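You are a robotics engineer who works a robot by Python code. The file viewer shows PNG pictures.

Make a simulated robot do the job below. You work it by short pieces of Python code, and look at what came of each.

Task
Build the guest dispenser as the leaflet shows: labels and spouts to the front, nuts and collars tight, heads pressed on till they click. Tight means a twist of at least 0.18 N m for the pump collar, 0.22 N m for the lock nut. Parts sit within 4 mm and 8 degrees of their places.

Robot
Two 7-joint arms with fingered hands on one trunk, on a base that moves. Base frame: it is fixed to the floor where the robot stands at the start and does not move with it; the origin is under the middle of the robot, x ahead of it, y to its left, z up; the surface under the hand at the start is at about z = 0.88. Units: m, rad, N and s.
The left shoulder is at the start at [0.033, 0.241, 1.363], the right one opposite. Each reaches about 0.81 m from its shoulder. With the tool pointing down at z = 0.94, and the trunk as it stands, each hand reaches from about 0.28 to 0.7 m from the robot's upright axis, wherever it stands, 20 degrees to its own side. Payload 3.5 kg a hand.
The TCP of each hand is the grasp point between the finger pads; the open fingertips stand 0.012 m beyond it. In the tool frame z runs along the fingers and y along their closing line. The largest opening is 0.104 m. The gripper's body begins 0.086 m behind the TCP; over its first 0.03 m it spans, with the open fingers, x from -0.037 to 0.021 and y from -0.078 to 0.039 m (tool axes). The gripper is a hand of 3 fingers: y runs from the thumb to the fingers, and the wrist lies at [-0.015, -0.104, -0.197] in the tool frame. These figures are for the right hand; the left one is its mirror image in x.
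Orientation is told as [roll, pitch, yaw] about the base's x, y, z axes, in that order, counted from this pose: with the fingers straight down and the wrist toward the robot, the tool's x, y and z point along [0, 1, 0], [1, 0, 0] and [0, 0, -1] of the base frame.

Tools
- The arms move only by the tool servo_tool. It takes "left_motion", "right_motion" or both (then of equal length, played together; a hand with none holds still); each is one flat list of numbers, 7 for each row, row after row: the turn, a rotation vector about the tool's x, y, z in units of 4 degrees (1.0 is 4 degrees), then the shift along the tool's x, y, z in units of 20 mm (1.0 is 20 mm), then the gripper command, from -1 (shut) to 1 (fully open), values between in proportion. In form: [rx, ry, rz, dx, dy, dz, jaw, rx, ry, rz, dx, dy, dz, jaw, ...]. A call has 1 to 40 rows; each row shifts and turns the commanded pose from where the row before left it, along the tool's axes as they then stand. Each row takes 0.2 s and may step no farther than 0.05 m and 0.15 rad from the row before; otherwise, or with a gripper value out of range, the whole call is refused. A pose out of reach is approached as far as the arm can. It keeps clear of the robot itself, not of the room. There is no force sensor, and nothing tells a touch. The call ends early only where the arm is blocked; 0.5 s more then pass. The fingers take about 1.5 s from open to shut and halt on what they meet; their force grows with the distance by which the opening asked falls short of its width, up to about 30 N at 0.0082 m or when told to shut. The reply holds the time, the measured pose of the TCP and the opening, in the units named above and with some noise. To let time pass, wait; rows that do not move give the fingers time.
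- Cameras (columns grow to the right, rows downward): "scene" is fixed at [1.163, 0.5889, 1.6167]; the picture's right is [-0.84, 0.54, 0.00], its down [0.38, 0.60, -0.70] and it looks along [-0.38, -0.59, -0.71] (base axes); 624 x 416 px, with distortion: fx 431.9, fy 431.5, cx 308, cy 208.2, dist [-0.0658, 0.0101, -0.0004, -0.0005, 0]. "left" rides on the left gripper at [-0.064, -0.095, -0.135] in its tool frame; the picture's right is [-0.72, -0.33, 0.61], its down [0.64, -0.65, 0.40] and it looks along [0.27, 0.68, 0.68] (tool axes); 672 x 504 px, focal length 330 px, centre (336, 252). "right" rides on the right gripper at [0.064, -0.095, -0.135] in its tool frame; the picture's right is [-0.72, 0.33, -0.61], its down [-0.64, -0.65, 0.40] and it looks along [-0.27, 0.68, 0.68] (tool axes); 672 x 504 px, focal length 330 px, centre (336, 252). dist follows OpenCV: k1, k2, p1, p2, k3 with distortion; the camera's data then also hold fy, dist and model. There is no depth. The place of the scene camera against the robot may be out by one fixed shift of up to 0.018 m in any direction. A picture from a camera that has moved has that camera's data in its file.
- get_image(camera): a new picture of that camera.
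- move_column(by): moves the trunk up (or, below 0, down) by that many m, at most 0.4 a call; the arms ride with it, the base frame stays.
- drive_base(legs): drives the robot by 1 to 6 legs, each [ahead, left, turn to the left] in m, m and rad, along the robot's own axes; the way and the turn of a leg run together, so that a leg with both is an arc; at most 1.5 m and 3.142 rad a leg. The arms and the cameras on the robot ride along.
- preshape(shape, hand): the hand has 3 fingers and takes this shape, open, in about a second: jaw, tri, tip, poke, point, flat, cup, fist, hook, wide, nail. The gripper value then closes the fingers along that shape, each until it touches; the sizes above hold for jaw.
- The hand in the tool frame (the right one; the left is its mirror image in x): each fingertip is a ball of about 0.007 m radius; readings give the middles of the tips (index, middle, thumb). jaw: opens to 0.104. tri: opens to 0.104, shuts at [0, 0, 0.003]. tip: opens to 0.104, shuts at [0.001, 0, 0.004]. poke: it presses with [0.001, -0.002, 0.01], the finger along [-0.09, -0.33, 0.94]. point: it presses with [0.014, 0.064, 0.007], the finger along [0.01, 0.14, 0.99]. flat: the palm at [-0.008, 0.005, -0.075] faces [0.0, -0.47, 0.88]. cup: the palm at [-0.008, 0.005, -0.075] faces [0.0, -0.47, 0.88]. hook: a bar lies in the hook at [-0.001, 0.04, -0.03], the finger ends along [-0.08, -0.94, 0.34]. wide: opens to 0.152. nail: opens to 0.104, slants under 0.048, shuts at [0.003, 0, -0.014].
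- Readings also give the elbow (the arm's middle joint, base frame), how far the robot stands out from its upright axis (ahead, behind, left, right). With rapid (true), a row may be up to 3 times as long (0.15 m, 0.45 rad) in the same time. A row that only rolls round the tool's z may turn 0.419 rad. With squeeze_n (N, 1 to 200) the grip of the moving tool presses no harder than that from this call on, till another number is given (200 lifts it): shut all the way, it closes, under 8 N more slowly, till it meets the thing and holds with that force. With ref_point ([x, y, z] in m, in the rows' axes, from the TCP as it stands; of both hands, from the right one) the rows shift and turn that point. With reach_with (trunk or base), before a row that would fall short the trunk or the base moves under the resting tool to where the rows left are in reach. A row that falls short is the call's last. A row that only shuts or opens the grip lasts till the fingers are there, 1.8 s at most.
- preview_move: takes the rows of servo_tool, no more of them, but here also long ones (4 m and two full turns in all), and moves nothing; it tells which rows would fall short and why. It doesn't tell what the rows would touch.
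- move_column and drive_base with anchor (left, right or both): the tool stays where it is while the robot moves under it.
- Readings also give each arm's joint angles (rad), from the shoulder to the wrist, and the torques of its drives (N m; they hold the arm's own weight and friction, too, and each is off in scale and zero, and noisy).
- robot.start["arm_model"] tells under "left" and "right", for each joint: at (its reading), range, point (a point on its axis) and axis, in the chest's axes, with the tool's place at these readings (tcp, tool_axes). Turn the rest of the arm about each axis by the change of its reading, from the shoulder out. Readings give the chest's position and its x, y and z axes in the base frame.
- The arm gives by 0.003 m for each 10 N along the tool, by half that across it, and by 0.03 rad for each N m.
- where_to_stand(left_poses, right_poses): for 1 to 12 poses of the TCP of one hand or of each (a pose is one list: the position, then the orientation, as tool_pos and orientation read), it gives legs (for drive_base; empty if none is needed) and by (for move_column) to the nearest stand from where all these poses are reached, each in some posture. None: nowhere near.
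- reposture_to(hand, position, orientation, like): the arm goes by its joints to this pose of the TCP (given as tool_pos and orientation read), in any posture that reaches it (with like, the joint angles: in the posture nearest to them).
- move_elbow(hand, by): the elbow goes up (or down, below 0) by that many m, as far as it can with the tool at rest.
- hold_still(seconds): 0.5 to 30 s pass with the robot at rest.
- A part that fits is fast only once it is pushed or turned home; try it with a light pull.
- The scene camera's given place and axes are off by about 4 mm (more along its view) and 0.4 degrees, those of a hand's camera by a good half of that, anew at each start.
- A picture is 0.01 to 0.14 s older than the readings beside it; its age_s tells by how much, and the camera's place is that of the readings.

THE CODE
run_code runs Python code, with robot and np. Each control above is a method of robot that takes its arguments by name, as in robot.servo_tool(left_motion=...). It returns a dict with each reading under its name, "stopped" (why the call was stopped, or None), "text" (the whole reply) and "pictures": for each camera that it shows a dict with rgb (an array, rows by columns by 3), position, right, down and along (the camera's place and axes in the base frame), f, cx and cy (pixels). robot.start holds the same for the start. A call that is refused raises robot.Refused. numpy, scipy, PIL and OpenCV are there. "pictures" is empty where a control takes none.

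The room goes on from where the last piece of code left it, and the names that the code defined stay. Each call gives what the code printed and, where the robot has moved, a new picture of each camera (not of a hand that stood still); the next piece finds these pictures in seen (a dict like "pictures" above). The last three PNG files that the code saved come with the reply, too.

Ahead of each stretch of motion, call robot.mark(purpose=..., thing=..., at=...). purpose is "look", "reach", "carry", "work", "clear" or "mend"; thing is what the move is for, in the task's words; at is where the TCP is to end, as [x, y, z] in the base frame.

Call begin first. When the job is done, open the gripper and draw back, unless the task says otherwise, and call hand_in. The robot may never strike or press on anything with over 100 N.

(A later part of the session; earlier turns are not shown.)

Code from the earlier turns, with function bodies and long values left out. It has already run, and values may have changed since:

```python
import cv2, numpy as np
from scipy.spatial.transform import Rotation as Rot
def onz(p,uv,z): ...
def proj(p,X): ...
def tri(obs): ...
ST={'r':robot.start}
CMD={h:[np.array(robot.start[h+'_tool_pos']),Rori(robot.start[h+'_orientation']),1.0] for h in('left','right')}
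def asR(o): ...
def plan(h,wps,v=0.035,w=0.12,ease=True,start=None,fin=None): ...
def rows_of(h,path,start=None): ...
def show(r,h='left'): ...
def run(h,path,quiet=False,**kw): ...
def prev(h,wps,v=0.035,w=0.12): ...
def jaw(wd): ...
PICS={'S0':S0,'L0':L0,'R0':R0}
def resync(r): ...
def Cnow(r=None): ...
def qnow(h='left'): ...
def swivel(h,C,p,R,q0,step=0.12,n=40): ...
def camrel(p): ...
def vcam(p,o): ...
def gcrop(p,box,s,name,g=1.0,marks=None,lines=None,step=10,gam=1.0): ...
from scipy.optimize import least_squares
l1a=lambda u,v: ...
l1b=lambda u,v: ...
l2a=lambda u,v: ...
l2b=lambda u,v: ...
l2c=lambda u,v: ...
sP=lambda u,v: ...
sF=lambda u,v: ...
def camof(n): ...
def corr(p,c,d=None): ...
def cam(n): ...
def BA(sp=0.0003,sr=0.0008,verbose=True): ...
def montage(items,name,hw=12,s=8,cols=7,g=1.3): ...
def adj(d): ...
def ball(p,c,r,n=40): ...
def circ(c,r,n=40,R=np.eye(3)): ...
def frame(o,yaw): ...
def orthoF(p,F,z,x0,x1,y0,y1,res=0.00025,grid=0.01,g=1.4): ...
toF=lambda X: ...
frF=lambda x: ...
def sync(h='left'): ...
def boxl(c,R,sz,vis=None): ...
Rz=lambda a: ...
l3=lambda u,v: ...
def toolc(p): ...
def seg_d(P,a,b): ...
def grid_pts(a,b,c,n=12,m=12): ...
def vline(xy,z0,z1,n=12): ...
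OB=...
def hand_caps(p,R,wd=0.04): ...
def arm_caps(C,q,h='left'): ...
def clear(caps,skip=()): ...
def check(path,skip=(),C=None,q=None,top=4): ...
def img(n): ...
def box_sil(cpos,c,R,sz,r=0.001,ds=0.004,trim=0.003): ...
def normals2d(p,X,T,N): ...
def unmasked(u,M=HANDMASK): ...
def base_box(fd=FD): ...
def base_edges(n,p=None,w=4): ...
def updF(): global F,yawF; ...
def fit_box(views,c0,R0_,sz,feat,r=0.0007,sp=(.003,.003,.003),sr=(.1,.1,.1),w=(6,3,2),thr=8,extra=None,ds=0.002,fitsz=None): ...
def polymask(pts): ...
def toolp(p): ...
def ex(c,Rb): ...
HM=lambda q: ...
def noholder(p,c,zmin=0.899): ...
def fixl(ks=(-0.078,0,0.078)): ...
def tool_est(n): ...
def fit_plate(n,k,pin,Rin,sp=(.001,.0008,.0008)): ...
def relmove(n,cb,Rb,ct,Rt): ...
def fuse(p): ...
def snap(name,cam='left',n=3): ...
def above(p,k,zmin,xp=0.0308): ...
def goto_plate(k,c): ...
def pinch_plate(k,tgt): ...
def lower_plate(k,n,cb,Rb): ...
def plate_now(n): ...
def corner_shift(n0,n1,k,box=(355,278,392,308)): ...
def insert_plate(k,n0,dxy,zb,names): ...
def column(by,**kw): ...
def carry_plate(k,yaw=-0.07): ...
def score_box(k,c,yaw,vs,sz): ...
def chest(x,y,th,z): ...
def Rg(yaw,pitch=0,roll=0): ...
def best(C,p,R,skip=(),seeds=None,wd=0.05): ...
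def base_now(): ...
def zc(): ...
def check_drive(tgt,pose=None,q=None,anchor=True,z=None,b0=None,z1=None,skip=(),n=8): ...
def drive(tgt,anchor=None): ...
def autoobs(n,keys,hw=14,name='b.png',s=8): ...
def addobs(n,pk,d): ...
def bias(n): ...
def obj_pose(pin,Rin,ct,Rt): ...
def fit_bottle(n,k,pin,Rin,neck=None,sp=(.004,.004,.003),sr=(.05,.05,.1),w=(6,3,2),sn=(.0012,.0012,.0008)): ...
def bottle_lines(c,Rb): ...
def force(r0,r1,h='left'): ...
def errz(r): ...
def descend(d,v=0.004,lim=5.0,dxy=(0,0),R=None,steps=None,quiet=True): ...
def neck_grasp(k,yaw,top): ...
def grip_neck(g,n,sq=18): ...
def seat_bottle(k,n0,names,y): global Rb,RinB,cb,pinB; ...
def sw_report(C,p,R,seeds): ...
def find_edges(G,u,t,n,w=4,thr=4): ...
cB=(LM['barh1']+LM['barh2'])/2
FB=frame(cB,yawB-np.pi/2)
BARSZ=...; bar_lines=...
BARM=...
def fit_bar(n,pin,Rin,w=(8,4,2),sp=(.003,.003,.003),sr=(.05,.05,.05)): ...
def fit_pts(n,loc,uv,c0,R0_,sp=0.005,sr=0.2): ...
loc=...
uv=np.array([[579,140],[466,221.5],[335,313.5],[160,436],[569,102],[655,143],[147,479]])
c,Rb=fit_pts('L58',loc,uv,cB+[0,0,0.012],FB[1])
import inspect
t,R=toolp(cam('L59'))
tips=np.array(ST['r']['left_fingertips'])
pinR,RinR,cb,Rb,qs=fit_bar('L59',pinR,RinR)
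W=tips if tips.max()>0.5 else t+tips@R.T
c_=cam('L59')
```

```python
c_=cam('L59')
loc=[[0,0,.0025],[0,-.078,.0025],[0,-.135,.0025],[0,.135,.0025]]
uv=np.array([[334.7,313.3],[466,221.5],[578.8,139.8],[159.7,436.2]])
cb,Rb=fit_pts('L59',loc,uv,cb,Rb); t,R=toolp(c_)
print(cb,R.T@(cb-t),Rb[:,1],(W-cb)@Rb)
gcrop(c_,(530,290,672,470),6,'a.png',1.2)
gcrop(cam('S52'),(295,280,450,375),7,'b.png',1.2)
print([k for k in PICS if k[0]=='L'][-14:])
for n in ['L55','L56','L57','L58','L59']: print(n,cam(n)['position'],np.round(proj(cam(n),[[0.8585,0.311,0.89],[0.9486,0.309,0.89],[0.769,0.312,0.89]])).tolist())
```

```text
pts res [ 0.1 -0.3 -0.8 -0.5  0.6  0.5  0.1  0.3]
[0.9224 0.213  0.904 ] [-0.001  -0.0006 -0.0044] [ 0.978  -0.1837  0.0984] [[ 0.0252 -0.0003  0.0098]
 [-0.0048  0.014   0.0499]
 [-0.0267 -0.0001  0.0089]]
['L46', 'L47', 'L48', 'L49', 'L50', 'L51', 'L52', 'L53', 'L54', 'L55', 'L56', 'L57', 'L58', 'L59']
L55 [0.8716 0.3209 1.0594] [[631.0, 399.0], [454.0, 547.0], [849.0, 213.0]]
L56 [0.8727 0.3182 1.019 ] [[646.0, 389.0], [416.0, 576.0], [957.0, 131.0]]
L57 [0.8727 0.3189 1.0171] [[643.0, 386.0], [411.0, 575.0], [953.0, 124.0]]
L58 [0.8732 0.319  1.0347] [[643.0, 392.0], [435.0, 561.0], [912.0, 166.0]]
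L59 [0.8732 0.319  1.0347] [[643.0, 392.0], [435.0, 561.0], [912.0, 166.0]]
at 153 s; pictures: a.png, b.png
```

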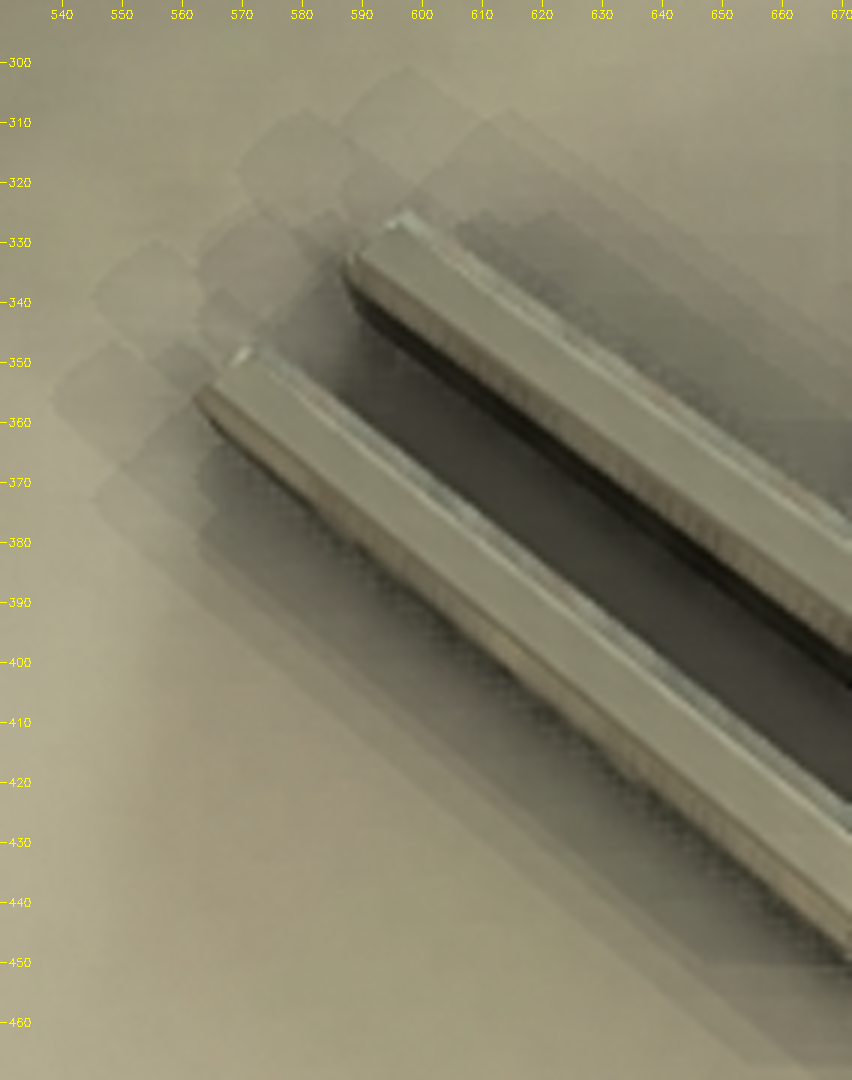

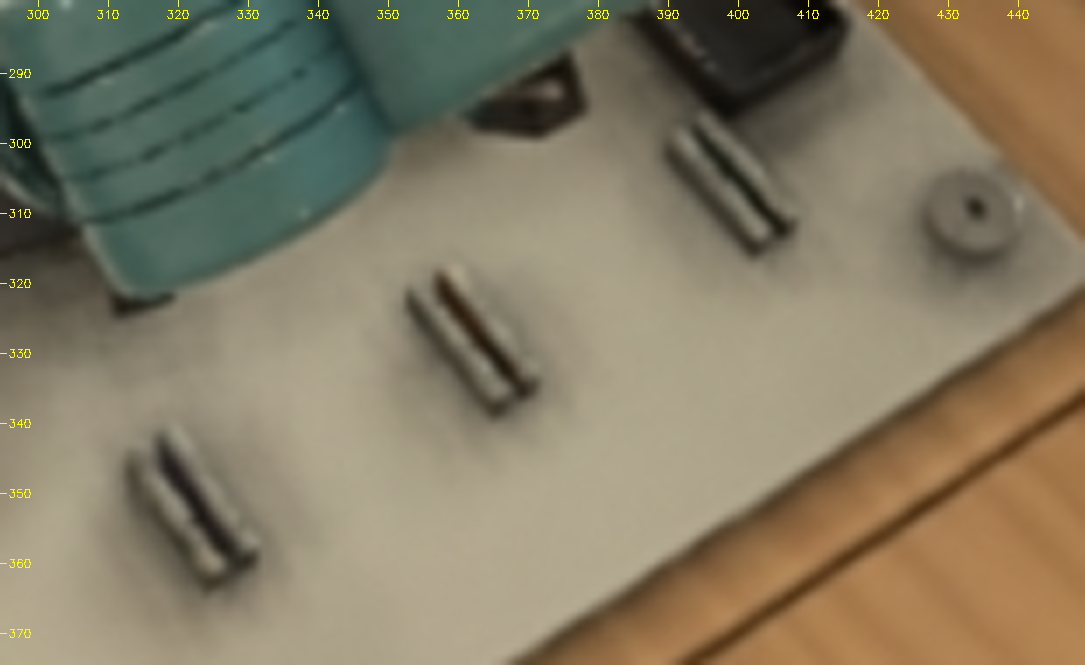

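```python
print(tri([(cam('L59'),[593,329.5]),(cam('S52'),[359,318])]))
print(tri([(cam('L59'),[567.5,352]),(cam('S52'),[354.3,320.8])]))
for uv in ([319,341.5],[314,345],[329.7,357],[325,360.5],[359,318],[354.3,320.8],[369.8,332.8],[365.5,336],[395.5,296.5],[391.5,299.5],[406.5,310],[402.5,313]): print(onz(cam('S52'),uv,0.897),end=' ')
p0,R0_,_=CMD['left']; print(p0)
for yw in (-1.745,-1.62,-1.55):
  for y in (0.30,):
    wps=[(p0+[0.004,0.005,0.013],None),(np.r_[0.931,y+0.008,p0[2]+0.015],Rg(yw))]
    path=prev('left',wps,v=0.015)
```

```text
(array([0.8521, 0.292 , 0.8951]), [array([2.3, 0.2]), array([-0.3, -0.1])])
(array([0.8633, 0.2918, 0.8953]), [array([2.3, 0.5]), array([-0.3, -0.1])])
[0.9432 0.292  0.897 ] [0.9546 0.2928 0.897 ] [0.9441 0.3273 0.897 ] [0.9548 0.3281 0.897 ] [0.8525 0.2932 0.897 ] [0.8636 0.2931 0.897 ] [0.8549 0.329  0.897 ] [0.8656 0.3297 0.897 ] [0.7627 0.2947 0.897 ] [0.7739 0.2957 0.897 ] [0.7653 0.3299 0.897 ] [0.7762 0.3307 0.897 ] [0.9241 0.2103 0.9002]
9 rows: left hand would fall short: row 6, 7, 8, 9 (row 6: the arm is stretched; short by 0.014 m and 0.0 rad; no clear posture reaches the last pose from here; it does with the base 0.0 m ahead and 0.1 to the left; it does with the tool turned by [0.297, -0.436, 0.0] rad about the base axes; with reach_with the robot looks for a place from which the rows are in reach)
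left fingertips at the last pose, as now bent (base frame): [[0.923, 0.285, 0.928], [0.939, 0.312, 0.97], [0.933, 0.336, 0.929]]
9 rows: left hand would fall short: row 8 (row 8: the arm is stretched; short by 0.016 m and 0.017 rad; the last pose is in reach with the trunk moved by -0.05 m; with reach_with the robot looks for a place from which the rows are in reach)
left fingertips at the last pose, as now bent (base frame): [[0.927, 0.284, 0.928], [0.939, 0.313, 0.97], [0.93, 0.336, 0.929]]
9 rows: every row is in reach
left fingertips at the last pose, as now bent (base frame): [[0.928, 0.284, 0.928], [0.939, 0.313, 0.97], [0.928, 0.336, 0.929]]
at 153 s; pictures: scene
```

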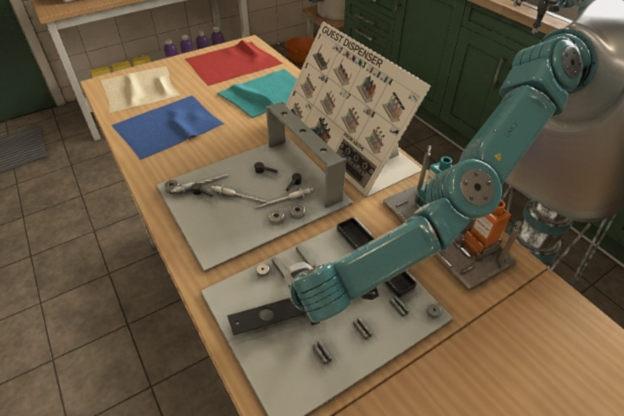

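```python
p0,R0_,_=CMD['left']
tg=np.r_[0.932,0.304,p0[2]+0.012]
path=plan('left',[(p0+[0.005,0.008,0.012],None),(tg,Rg(-1.47))],v=0.016,w=0.06)
full=path+plan('left',[(tg-[0,0,0.02],None)],start=list(path[-1]),v=0.01)
print(robot.preview_move(left_motion=rows_of('left',full))['text']); check(full)
print(np.array([p[0] for p in path]))
```

```text
every row is in reach
left fingertips at the last pose, as now bent (base frame): [[0.931, 0.28, 0.905], [0.939, 0.31, 0.947], [0.927, 0.332, 0.906]]
  clearance [((0.109, 5), ('upper', 'bO')), ((0.109, 7), ('upper', 'postL')), ((0.123, 1), ('upper', 'bP')), ((0.132, 7), ('fore', 'postL'))] q end [-0.76  0.99  1.45  0.34  1.62 -1.46 -1.74]
[[0.9273 0.2141 0.9082]
 [0.9296 0.2231 0.9122]
 [0.9305 0.2339 0.9122]
 [0.9311 0.2464 0.9122]
 [0.9316 0.2607 0.9122]
 [0.9319 0.2769 0.9122]
 [0.932  0.2951 0.9122]
 [0.932  0.304  0.9122]]
at 153 s; pictures: scene
```

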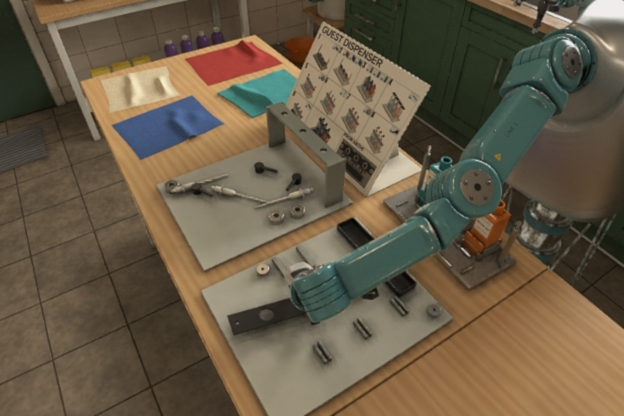

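```python
robot.mark(purpose='mend',thing='bar (tilts in the pinch; rest it on the plate holders for a firmer grip)',at=[0.931,0.306,0.892])
r=run('left',path,squeeze_n=10)
snap('L60'); snap('S53','scene')
gcrop(cam('L60'),(0,0,672,504),2,'a.png',1.2,step=50)
```

```text
t 155.3 stop: None | left [0.9304 0.3056 0.9121] [ 0.001  0.001 -1.469] w 0.0346 | err mm [-1.6  1.6 -0.1] mrad [ 1. -1.  1.]
   q [-0.815, 0.925, 1.499, 0.501, 1.62, -1.48, -1.648] tau [-5.58, 9.24, 2.96, 2.78, 0.73, 0.06, 0.11] el [0.6657, 0.3595, 1.1571] chest [0.1673, 0.2476, 1.257]
at 155 s; pictures: scene, left, a.png
```

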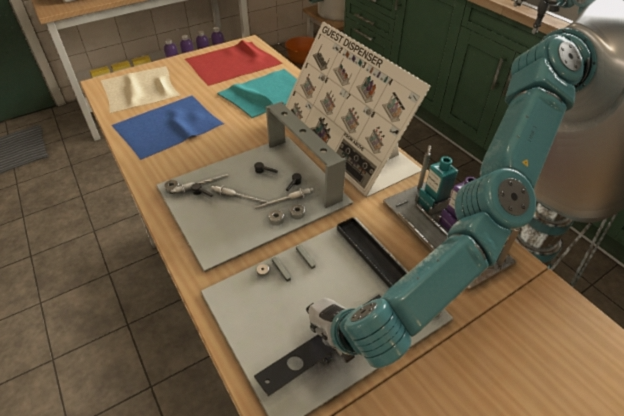

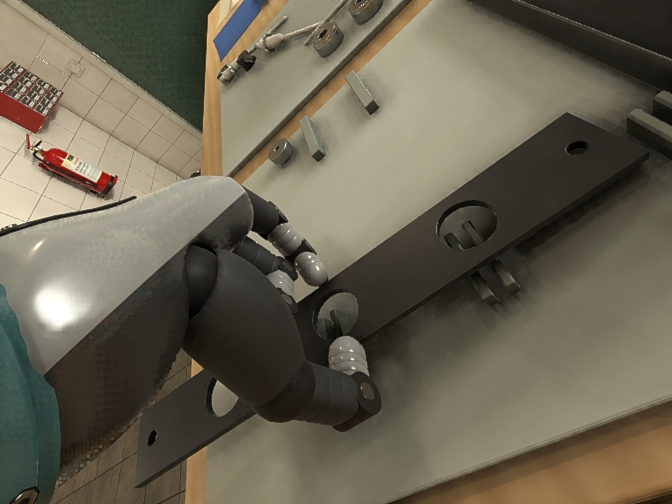

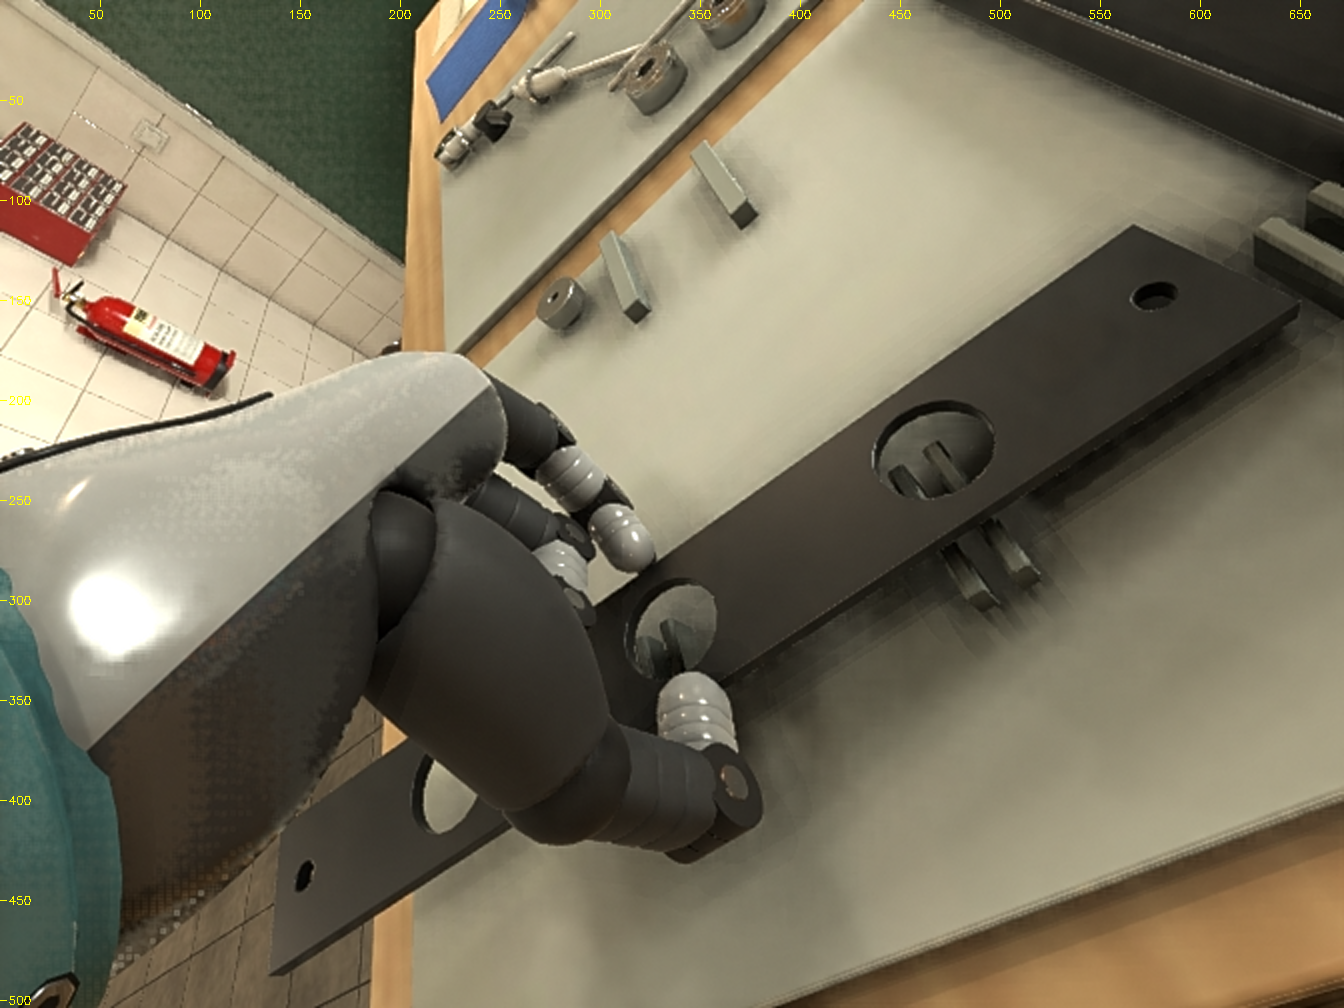

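```python
descend(0.019,v=0.007,steps=[0.019])
snap('L61')
gcrop(cam('L61'),(0,0,672,504),2,'a.png',1.2,step=50); show(ST['r'])
```

```text
down 19.0 mm: force [-0.2  2.1  8.2] give mm [ 0.3 -0.3  3.7] w 0.035
t 156.2 stop: None | left [0.9307 0.3053 0.8968] [ 0.002  0.001 -1.469] w 0.035 | err mm [-1.3  1.3  3.6] mrad [ 1. -2.  1.]
   q [-0.766, 0.963, 1.468, 0.393, 1.607, -1.464, -1.719] tau [-4.18, 8.27, 1.42, 1.73, 0.22, 0.15, -0.01] el [0.6711, 0.3437, 1.157] chest [0.1667, 0.2473, 1.2591]
at 156 s; pictures: scene, left, a.png
```

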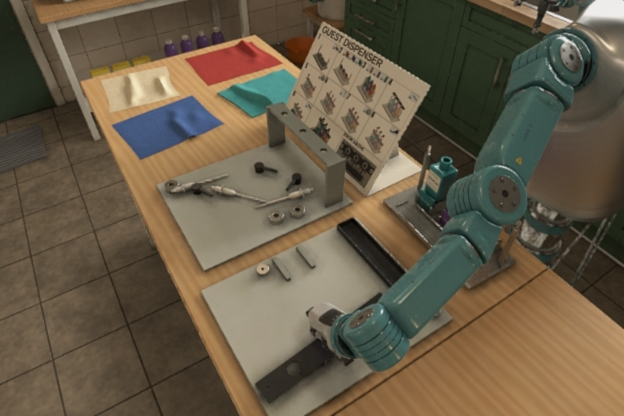

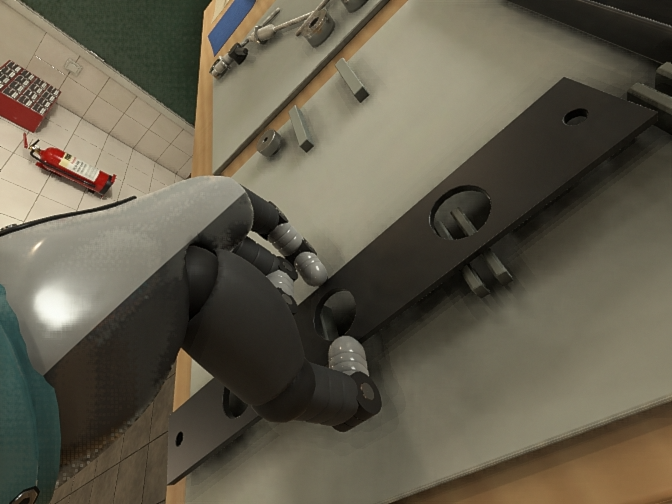

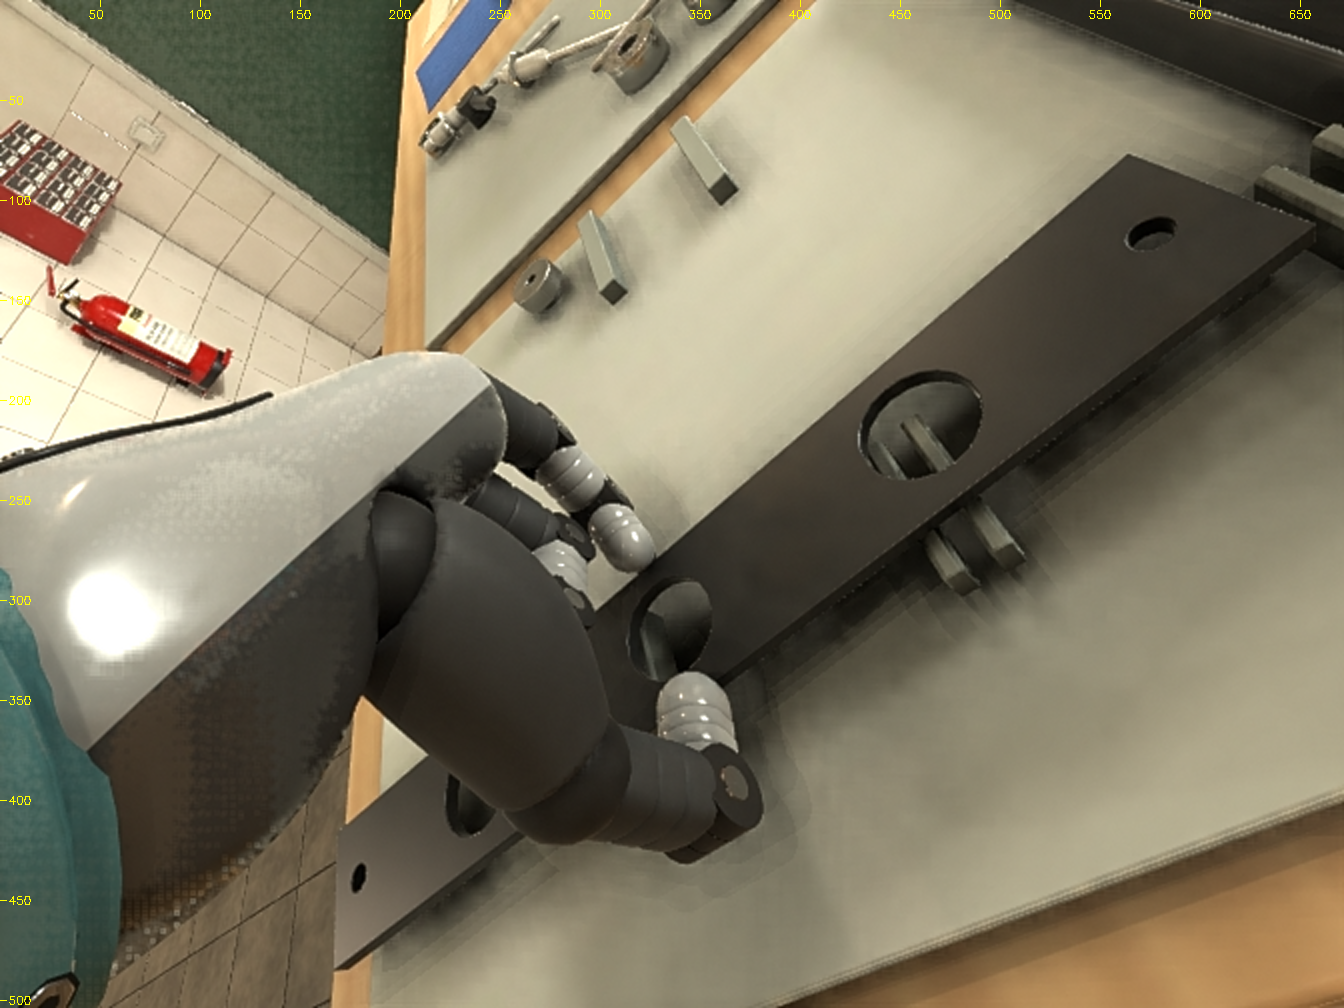

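```python
p0,R0_,_=CMD['left']
path=[(p0+[0,0,0.003],R0_,-1.0),(p0+[0,0,0.003],R0_,jaw(0.047)),(p0+[0,0,0.015],R0_,jaw(0.047)),(p0+[0,0,0.028],R0_,jaw(0.047)),(p0+[0,0,0.035],R0_,jaw(0.047))]
run('left',path)
r=robot.preshape(shape='jaw',hand='left'); ST['r']=r; CMD['left'][2]=1.0; show(r); print(r['left_fingertips'])
snap('L62')
gcrop(cam('L62'),(0,0,672,504),2,'a.png',1.2,step=50)
```

```text
t 158.4 stop: None | left [0.9317 0.3051 0.9281] [ 0.001  0.002 -1.469] w 0.0447 | err mm [-0.3  1.1 -0.1] mrad [ 2. -1.  1.]
   q [-0.855, 0.904, 1.536, 0.583, 1.621, -1.499, -1.588] tau [-5.44, 8.58, 3.0, 2.11, 0.63, 0.01, 0.03] el [0.6594, 0.3675, 1.1605] chest [0.1672, 0.2461, 1.2584]
t 159.3 stop: None | left [0.9318 0.3048 0.9279] [ 0.002  0.002 -1.469] w 0.0937 | err mm [-0.2  0.8 -0.3] mrad [ 2. -2.  1.]
   q [-0.855, 0.904, 1.534, 0.583, 1.621, -1.499, -1.59] tau [-5.91, 8.35, 3.24, 2.34, 0.62, 0.01, 0.08] el [0.6603, 0.3659, 1.1591] chest [0.1672, 0.2461, 1.2584]
[[-0.0054, 0.0566, 0.0033], [0.0108, 0.0507, 0.0035], [-0.0011, -0.0574, 0.0023]]
at 159 s; pictures: scene, left, a.png
```

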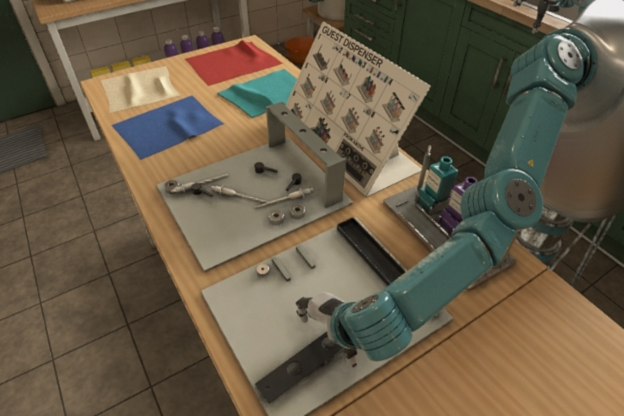

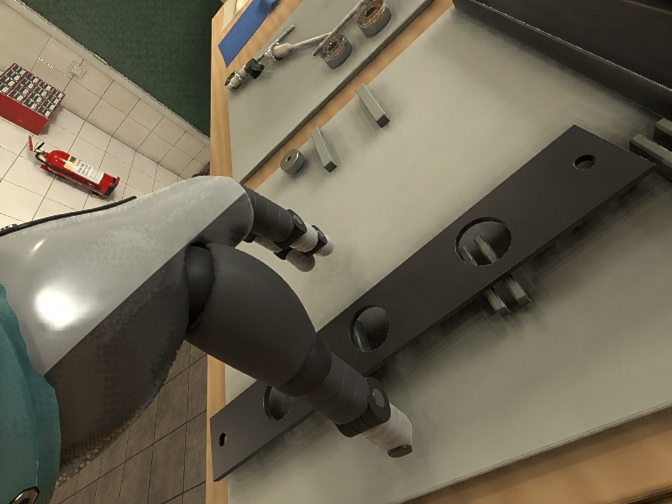

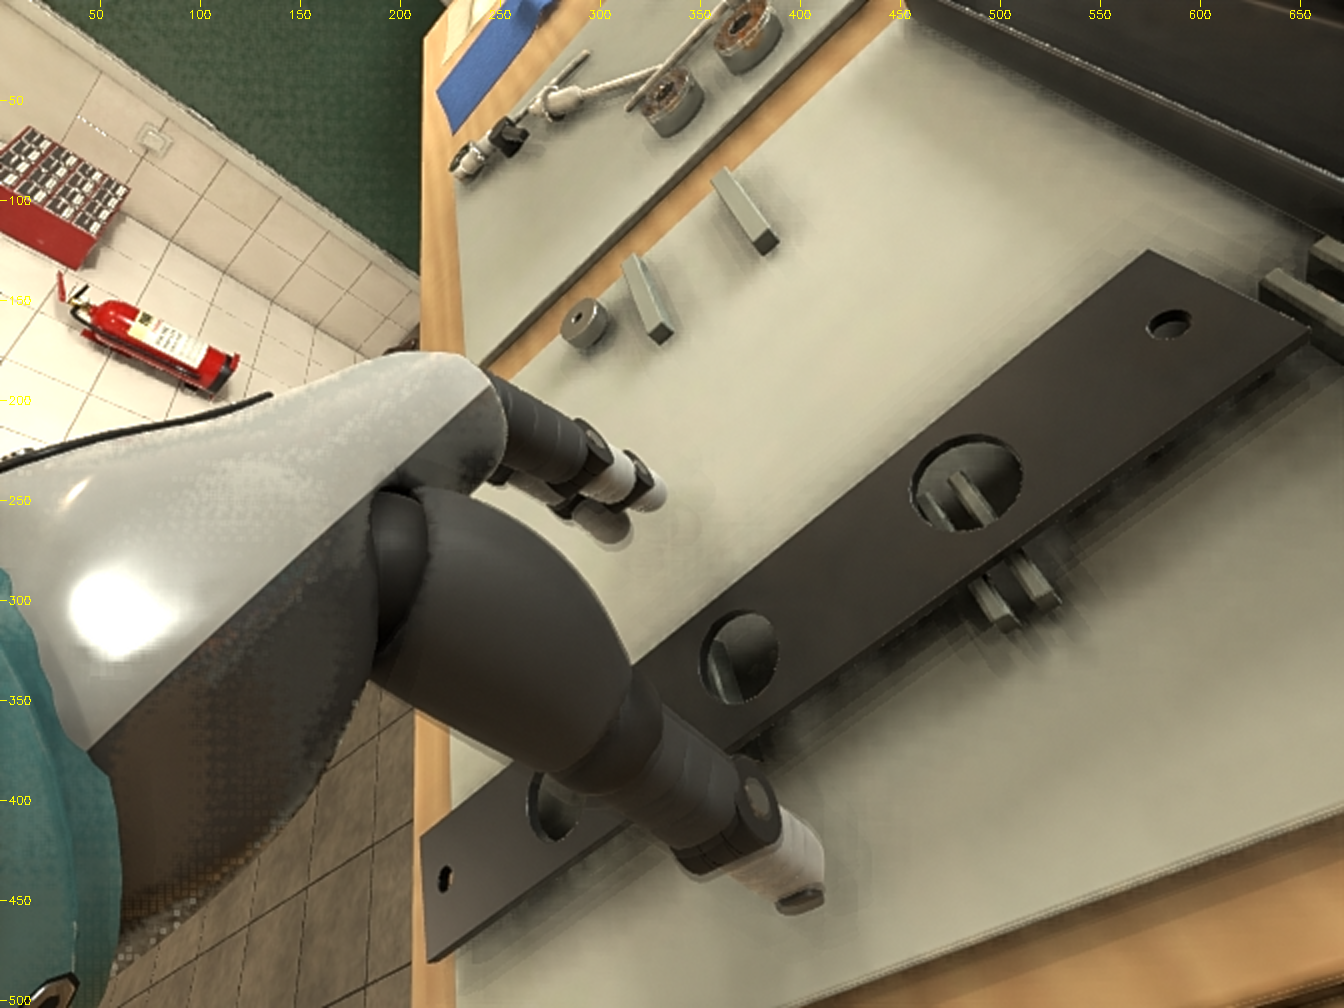

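```python
loc=[[0,0,.0025],[0,-.078,.0025],[0,-.135,.0025],[0,.135,.0025],[.0205,-.147,.0025],[-.0205,-.147,.0025],[.0205,.147,.0025]]
uv=(np.array([[738,656],[966,482],[1168.5,324],[445.5,879],[1148,249],[1310,326],[421,835]])+.5)/2-.5
cb,Rb=fit_pts('L62',loc,uv,np.array([0.930,0.305,0.899]),Rz(np.radians(5)-np.pi/2),sp=0.01)
print(cb,Rb[:,1],Rb[:,0])
c_=cam('L62')
c2,R2,qs=fit_box([('L62',c_,BARM)],cb,Rb,BARSZ,'dark',r=0.0005,sp=(.001,.001,.001),sr=(.02,.02,.02),w=(4,2),ds=0.003,thr=10); print(c2,R2[:,1],R2[:,0])
gcrop(c_,(200,100,672,504),2.8,'a.png',1.6,lines=bar_lines(cb,Rb),gam=.8,step=20)
print(tri([(cam('L62'),uv[1]),(cam('L61'),[460,212])]),tri([(cam('L62'),uv[2]),(cam('L61'),[575,116.5])]))
```

```text
pts res [-0.4 -0.3 -0.7 -0.4  1.5 -0.7  0.1 -0.2 -0.1  0.4 -0.6  0.6  0.3  0.7]
[0.9303 0.3055 0.9024] [ 0.9957  0.0927 -0.0039] [ 0.0927 -0.9956 -0.0151]
fit n [105] mad 0.06 dx mm [-0.4  0.3  1. ] drot deg [-0.  -1.8 -0. ] sd [0.1 0.3 0.2] [0.2 0.3 0.1] size [ 41. 294.   5.]
[0.9306 0.306  0.9034] [ 0.9957  0.0923 -0.0043] [ 0.0923 -0.9956  0.0168]
(array([0.8519, 0.2919, 0.8938]), [array([ 0.8, -0.5]), array([-0.9,  0.6])]) (array([0.7941, 0.2903, 0.9007]), [array([ 2.1, -0.5]), array([-2.4,  0.8])])
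at 159 s; pictures: a.png
```

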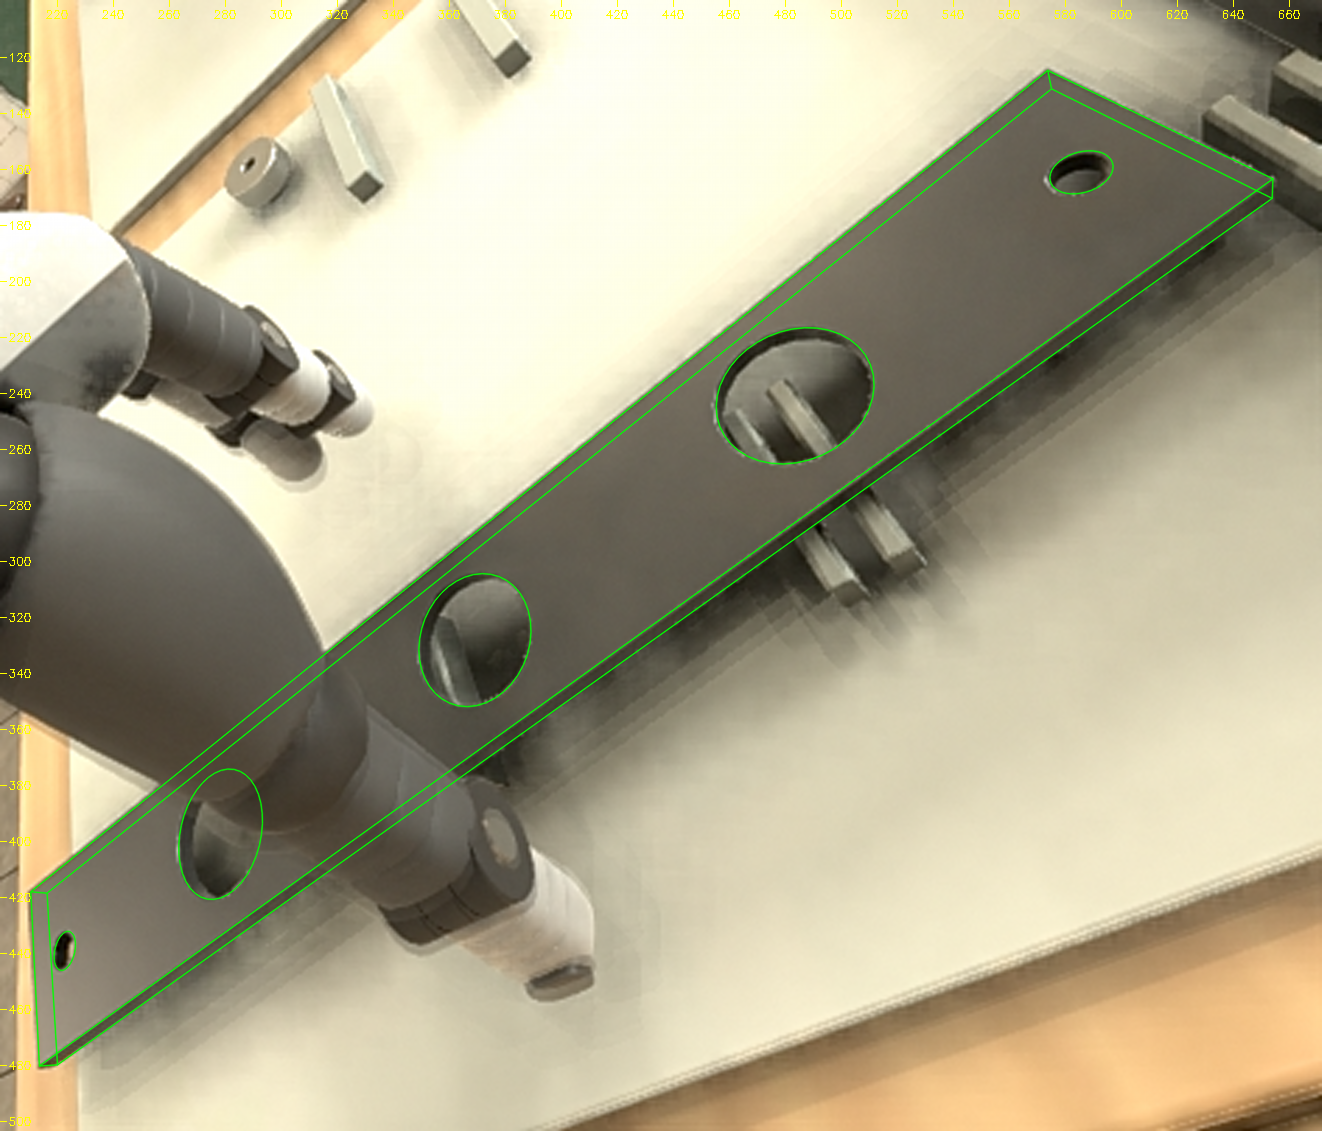

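```python
cB2=np.array([0.9305,0.3057,0.9025]); yw=np.radians(5.3)-np.pi/2; Rg_=Rg(yw)
b=bias('L62'); print(b)
tg=cB2+Rg_@[-0.002,0,0]+[0,0,0.0035]-np.array([-0.0007,0.001,-0.0003])
robot.mark(purpose='reach',thing='bar',at=list(tg))
path=plan('left',[(tg,Rg_,jaw(0.058))],v=0.007)
path+=[(tg,Rg_,jaw(0.058))]
run('left',path); print(ST['r']['left_fingertips'])
run('left',[(tg,Rg_,-1.0)],squeeze_n=20); print(ST['r']['left_fingertips'])
snap('L63')
gcrop(cam('L63'),(0,0,672,504),2,'a.png',1.4,step=50,lines=bar_lines(cB2,Rz(yw)),gam=.85)
```

```text
[0.0003 0.0009 0.0005]
t 161.2 stop: None | left [0.9279 0.3063 0.906 ] [ 0.003  0.003 -1.479] w 0.0559 | err mm [-1.3  1.8 -0.3] mrad [ 3. -3. -1.]
   q [-0.801, 0.908, 1.492, 0.525, 1.607, -1.48, -1.649] tau [-5.58, 9.08, 3.01, 2.34, 0.63, 0.01, 0.09] el [0.6613, 0.3592, 1.1536] chest [0.1672, 0.2461, 1.2584]
[[-0.0062, 0.0348, 0.0039], [0.0113, 0.0374, 0.0039], [-0.0002, -0.0337, 0.0027]]
t 162.6 stop: None | left [0.928  0.3065 0.9059] [ 0.003  0.003 -1.479] w 0.0376 | err mm [-1.2  2.  -0.4] mrad [ 3. -3. -1.]
   q [-0.801, 0.908, 1.492, 0.525, 1.607, -1.48, -1.649] tau [-5.25, 8.65, 2.92, 2.21, 0.68, 0.04, 0.04] el [0.6613, 0.3592, 1.1536] chest [0.1673, 0.2462, 1.2584]
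[[-0.0063, 0.0234, 0.0037], [0.0104, 0.0247, 0.0029], [0.0001, -0.0269, 0.003]]
at 163 s; pictures: scene, left, a.png
```

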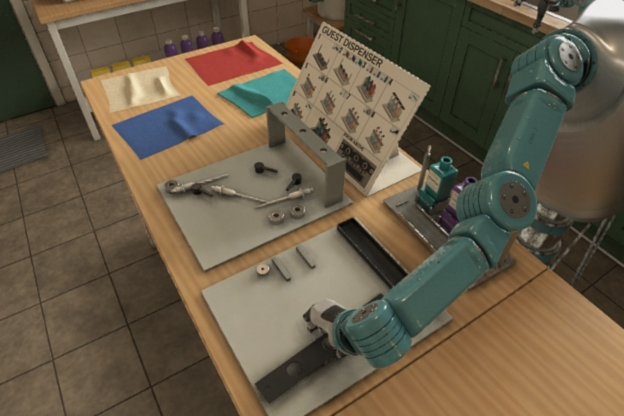

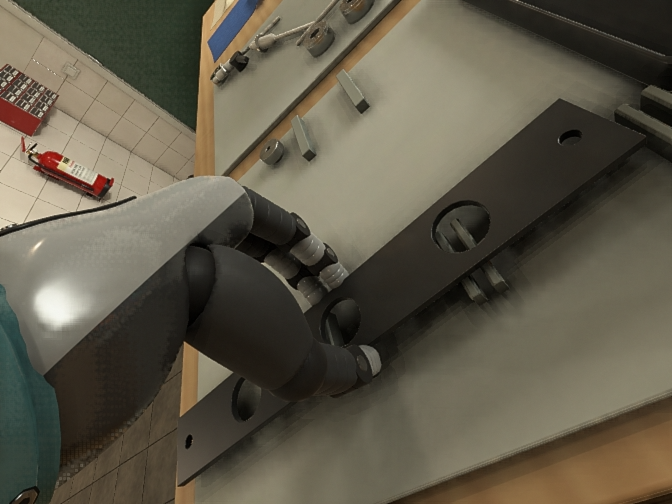

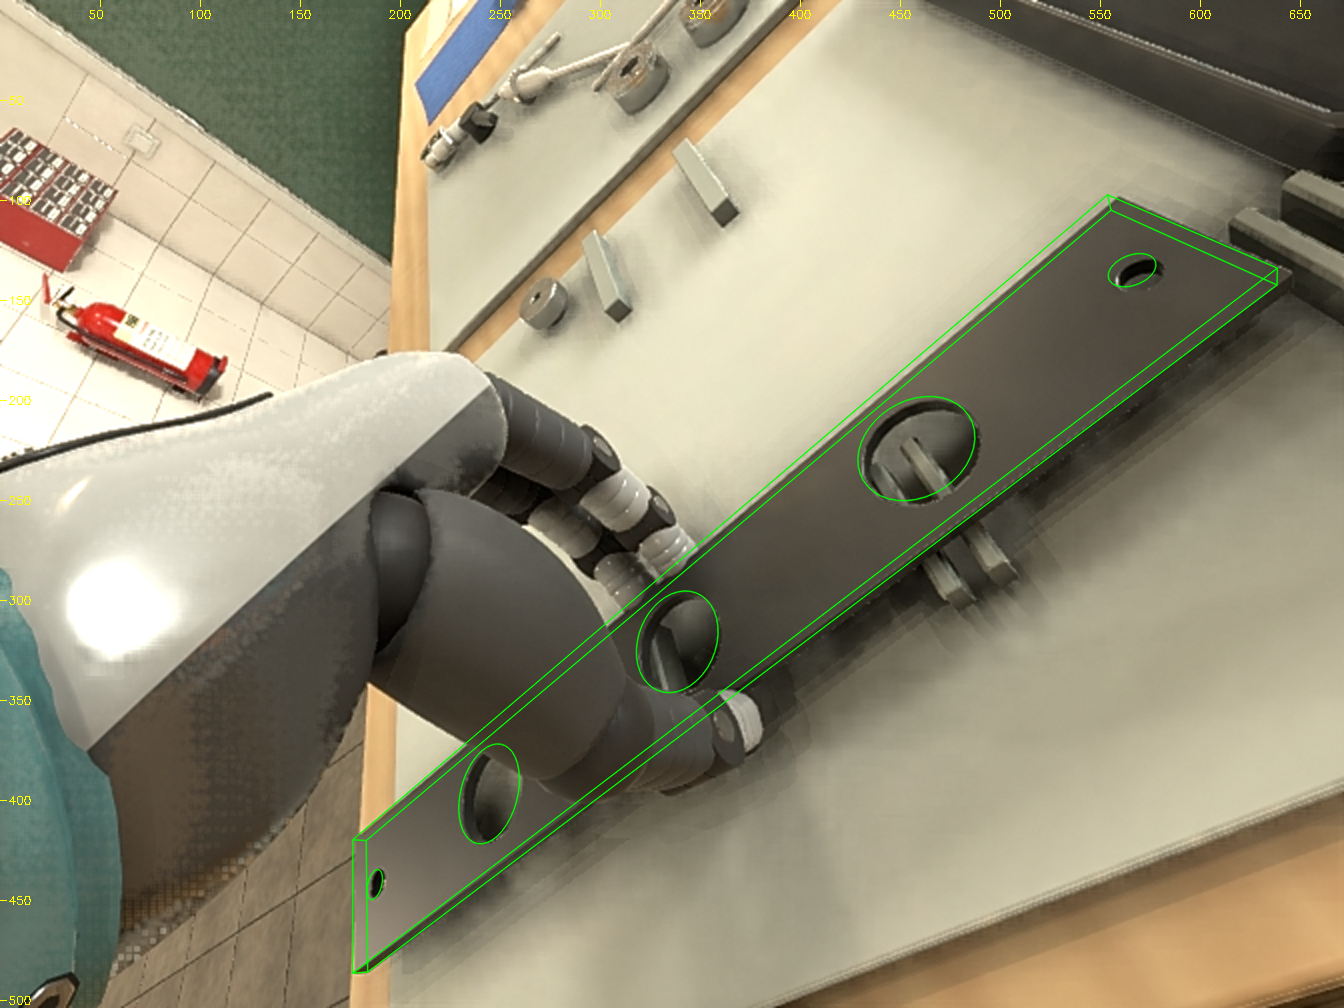

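```python
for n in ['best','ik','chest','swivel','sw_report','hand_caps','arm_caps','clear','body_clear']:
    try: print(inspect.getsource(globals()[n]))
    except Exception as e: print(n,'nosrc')
print(OB); print(robot.start['arm_model']['left'])
```

```text
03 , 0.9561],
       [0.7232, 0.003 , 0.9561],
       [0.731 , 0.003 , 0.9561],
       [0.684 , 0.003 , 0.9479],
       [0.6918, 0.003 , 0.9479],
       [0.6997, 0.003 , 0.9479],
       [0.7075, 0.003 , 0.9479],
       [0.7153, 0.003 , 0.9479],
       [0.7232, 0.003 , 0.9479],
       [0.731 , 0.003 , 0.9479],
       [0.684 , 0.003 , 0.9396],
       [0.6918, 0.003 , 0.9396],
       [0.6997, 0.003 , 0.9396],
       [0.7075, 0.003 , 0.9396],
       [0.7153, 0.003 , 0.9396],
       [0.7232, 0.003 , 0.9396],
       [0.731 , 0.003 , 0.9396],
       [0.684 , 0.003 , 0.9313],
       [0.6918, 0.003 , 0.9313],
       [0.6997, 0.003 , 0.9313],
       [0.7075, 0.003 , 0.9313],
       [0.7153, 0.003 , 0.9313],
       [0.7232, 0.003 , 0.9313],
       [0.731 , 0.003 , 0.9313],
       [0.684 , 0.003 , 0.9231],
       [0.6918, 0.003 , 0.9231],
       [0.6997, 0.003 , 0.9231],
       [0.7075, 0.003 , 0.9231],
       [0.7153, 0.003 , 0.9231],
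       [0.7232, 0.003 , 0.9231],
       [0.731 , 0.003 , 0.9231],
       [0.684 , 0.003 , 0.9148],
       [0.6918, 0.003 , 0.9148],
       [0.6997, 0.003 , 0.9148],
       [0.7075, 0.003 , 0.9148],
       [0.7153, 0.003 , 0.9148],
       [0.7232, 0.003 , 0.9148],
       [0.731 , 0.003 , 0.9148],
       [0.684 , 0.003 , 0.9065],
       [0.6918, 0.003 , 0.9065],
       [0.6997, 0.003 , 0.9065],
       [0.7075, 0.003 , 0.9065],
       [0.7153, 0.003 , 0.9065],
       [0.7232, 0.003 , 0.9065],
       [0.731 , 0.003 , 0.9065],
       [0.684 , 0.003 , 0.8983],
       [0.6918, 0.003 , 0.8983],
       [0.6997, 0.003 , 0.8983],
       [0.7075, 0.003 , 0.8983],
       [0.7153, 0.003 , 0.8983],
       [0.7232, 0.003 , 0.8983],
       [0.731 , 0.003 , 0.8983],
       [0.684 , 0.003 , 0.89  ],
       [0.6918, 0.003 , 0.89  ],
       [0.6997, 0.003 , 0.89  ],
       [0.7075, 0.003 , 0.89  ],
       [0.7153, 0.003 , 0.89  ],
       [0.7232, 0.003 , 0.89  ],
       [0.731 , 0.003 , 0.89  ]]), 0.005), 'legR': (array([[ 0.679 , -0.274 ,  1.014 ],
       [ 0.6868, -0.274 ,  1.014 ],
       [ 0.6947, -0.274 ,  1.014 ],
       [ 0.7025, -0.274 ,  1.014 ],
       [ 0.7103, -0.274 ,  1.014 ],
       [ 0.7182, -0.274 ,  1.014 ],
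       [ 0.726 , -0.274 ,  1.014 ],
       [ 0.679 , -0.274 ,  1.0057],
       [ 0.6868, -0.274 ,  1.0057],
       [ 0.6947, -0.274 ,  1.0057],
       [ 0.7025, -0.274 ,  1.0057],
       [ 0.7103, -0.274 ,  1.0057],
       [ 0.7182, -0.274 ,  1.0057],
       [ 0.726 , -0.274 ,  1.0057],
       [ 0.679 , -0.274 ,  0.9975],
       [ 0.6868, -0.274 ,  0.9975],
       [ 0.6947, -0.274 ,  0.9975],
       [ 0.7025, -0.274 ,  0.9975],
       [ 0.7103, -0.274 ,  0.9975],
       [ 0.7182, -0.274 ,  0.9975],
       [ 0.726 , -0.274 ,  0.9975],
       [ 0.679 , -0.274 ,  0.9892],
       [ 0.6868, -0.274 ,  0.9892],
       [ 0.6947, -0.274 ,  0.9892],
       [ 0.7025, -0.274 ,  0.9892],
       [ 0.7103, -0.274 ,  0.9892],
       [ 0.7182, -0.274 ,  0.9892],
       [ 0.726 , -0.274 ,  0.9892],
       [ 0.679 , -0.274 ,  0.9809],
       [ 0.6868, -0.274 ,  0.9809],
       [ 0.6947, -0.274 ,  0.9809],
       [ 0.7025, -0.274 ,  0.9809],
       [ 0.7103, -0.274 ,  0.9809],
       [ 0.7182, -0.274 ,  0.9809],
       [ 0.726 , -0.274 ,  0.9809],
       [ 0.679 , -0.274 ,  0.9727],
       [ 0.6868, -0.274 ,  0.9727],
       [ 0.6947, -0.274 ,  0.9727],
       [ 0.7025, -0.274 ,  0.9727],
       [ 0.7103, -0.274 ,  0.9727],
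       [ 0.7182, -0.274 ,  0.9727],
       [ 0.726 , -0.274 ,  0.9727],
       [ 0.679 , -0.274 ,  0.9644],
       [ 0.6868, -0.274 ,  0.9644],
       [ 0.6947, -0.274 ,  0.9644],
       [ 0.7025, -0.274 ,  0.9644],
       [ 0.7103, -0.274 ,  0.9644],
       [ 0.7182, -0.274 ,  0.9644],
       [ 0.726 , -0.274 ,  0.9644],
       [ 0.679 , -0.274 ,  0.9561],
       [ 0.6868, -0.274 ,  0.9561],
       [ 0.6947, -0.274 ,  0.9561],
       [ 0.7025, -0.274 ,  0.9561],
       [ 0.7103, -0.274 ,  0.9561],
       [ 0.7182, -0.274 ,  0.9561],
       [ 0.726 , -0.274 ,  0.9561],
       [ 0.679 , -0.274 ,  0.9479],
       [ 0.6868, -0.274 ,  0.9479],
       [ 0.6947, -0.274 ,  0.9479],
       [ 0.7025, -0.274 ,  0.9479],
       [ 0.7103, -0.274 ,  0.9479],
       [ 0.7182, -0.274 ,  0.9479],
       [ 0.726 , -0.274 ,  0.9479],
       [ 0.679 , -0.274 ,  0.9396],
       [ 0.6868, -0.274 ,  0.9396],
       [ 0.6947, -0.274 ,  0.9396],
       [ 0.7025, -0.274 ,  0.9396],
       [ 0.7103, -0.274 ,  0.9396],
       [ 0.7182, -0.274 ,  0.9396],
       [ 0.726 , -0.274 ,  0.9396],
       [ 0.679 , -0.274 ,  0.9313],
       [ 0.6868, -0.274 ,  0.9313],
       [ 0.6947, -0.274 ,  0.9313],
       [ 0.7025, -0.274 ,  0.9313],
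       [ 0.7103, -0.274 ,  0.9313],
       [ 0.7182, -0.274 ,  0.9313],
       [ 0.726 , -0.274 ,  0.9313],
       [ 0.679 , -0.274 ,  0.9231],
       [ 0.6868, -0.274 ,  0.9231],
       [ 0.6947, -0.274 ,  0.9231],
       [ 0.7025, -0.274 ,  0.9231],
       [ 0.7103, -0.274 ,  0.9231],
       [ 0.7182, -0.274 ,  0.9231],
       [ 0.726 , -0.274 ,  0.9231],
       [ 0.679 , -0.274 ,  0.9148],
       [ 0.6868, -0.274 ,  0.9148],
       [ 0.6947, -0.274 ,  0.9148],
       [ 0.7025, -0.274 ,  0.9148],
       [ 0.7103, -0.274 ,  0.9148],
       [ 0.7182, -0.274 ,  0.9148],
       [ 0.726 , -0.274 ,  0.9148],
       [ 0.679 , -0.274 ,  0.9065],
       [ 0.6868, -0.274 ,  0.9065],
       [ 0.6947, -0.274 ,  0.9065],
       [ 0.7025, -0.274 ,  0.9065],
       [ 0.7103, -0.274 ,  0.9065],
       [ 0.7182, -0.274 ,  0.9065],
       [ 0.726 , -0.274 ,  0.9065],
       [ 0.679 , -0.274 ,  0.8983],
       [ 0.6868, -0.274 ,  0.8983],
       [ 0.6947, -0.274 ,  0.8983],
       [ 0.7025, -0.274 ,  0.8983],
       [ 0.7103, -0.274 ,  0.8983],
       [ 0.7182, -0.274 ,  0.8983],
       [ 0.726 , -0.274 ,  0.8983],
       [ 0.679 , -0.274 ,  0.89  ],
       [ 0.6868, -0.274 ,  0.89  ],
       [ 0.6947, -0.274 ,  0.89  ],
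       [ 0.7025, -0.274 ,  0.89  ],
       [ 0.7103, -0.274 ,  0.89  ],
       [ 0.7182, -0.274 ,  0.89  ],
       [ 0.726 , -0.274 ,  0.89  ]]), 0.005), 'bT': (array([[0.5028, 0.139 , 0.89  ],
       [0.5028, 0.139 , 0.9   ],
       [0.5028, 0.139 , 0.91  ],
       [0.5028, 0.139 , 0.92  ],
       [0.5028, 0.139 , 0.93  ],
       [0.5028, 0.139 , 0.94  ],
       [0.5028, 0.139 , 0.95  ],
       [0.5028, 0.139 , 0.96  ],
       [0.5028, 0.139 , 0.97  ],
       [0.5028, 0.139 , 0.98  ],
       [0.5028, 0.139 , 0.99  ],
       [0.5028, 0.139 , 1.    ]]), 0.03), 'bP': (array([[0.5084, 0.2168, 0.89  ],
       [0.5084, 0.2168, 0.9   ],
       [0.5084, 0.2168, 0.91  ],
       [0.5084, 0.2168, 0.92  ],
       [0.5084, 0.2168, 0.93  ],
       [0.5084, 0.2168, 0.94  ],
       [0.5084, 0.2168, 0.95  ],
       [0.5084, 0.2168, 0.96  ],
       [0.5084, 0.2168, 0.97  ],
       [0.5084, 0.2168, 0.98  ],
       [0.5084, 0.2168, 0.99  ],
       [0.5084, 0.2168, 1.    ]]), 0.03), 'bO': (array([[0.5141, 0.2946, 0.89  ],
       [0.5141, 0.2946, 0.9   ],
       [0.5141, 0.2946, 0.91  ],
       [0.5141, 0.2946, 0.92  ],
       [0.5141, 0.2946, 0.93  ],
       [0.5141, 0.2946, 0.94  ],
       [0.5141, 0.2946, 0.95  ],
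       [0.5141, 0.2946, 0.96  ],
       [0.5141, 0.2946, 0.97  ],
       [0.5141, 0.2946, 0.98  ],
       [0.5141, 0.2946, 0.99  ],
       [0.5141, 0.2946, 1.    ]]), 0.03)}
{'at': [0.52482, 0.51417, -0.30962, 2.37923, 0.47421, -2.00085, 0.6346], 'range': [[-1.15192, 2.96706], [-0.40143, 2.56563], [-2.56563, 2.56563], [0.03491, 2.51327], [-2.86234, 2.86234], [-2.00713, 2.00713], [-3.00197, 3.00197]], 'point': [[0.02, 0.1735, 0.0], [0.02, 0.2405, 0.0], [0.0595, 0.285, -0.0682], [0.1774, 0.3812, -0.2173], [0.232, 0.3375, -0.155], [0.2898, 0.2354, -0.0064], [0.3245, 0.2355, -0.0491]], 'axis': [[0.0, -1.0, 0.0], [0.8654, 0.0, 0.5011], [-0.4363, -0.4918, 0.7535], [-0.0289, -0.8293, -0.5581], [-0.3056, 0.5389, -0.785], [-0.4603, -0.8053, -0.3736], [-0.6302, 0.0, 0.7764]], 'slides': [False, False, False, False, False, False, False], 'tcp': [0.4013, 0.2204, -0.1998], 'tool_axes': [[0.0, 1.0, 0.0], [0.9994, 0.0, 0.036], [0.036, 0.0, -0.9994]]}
at 163 s; pictures: none, as the robot has not moved
```

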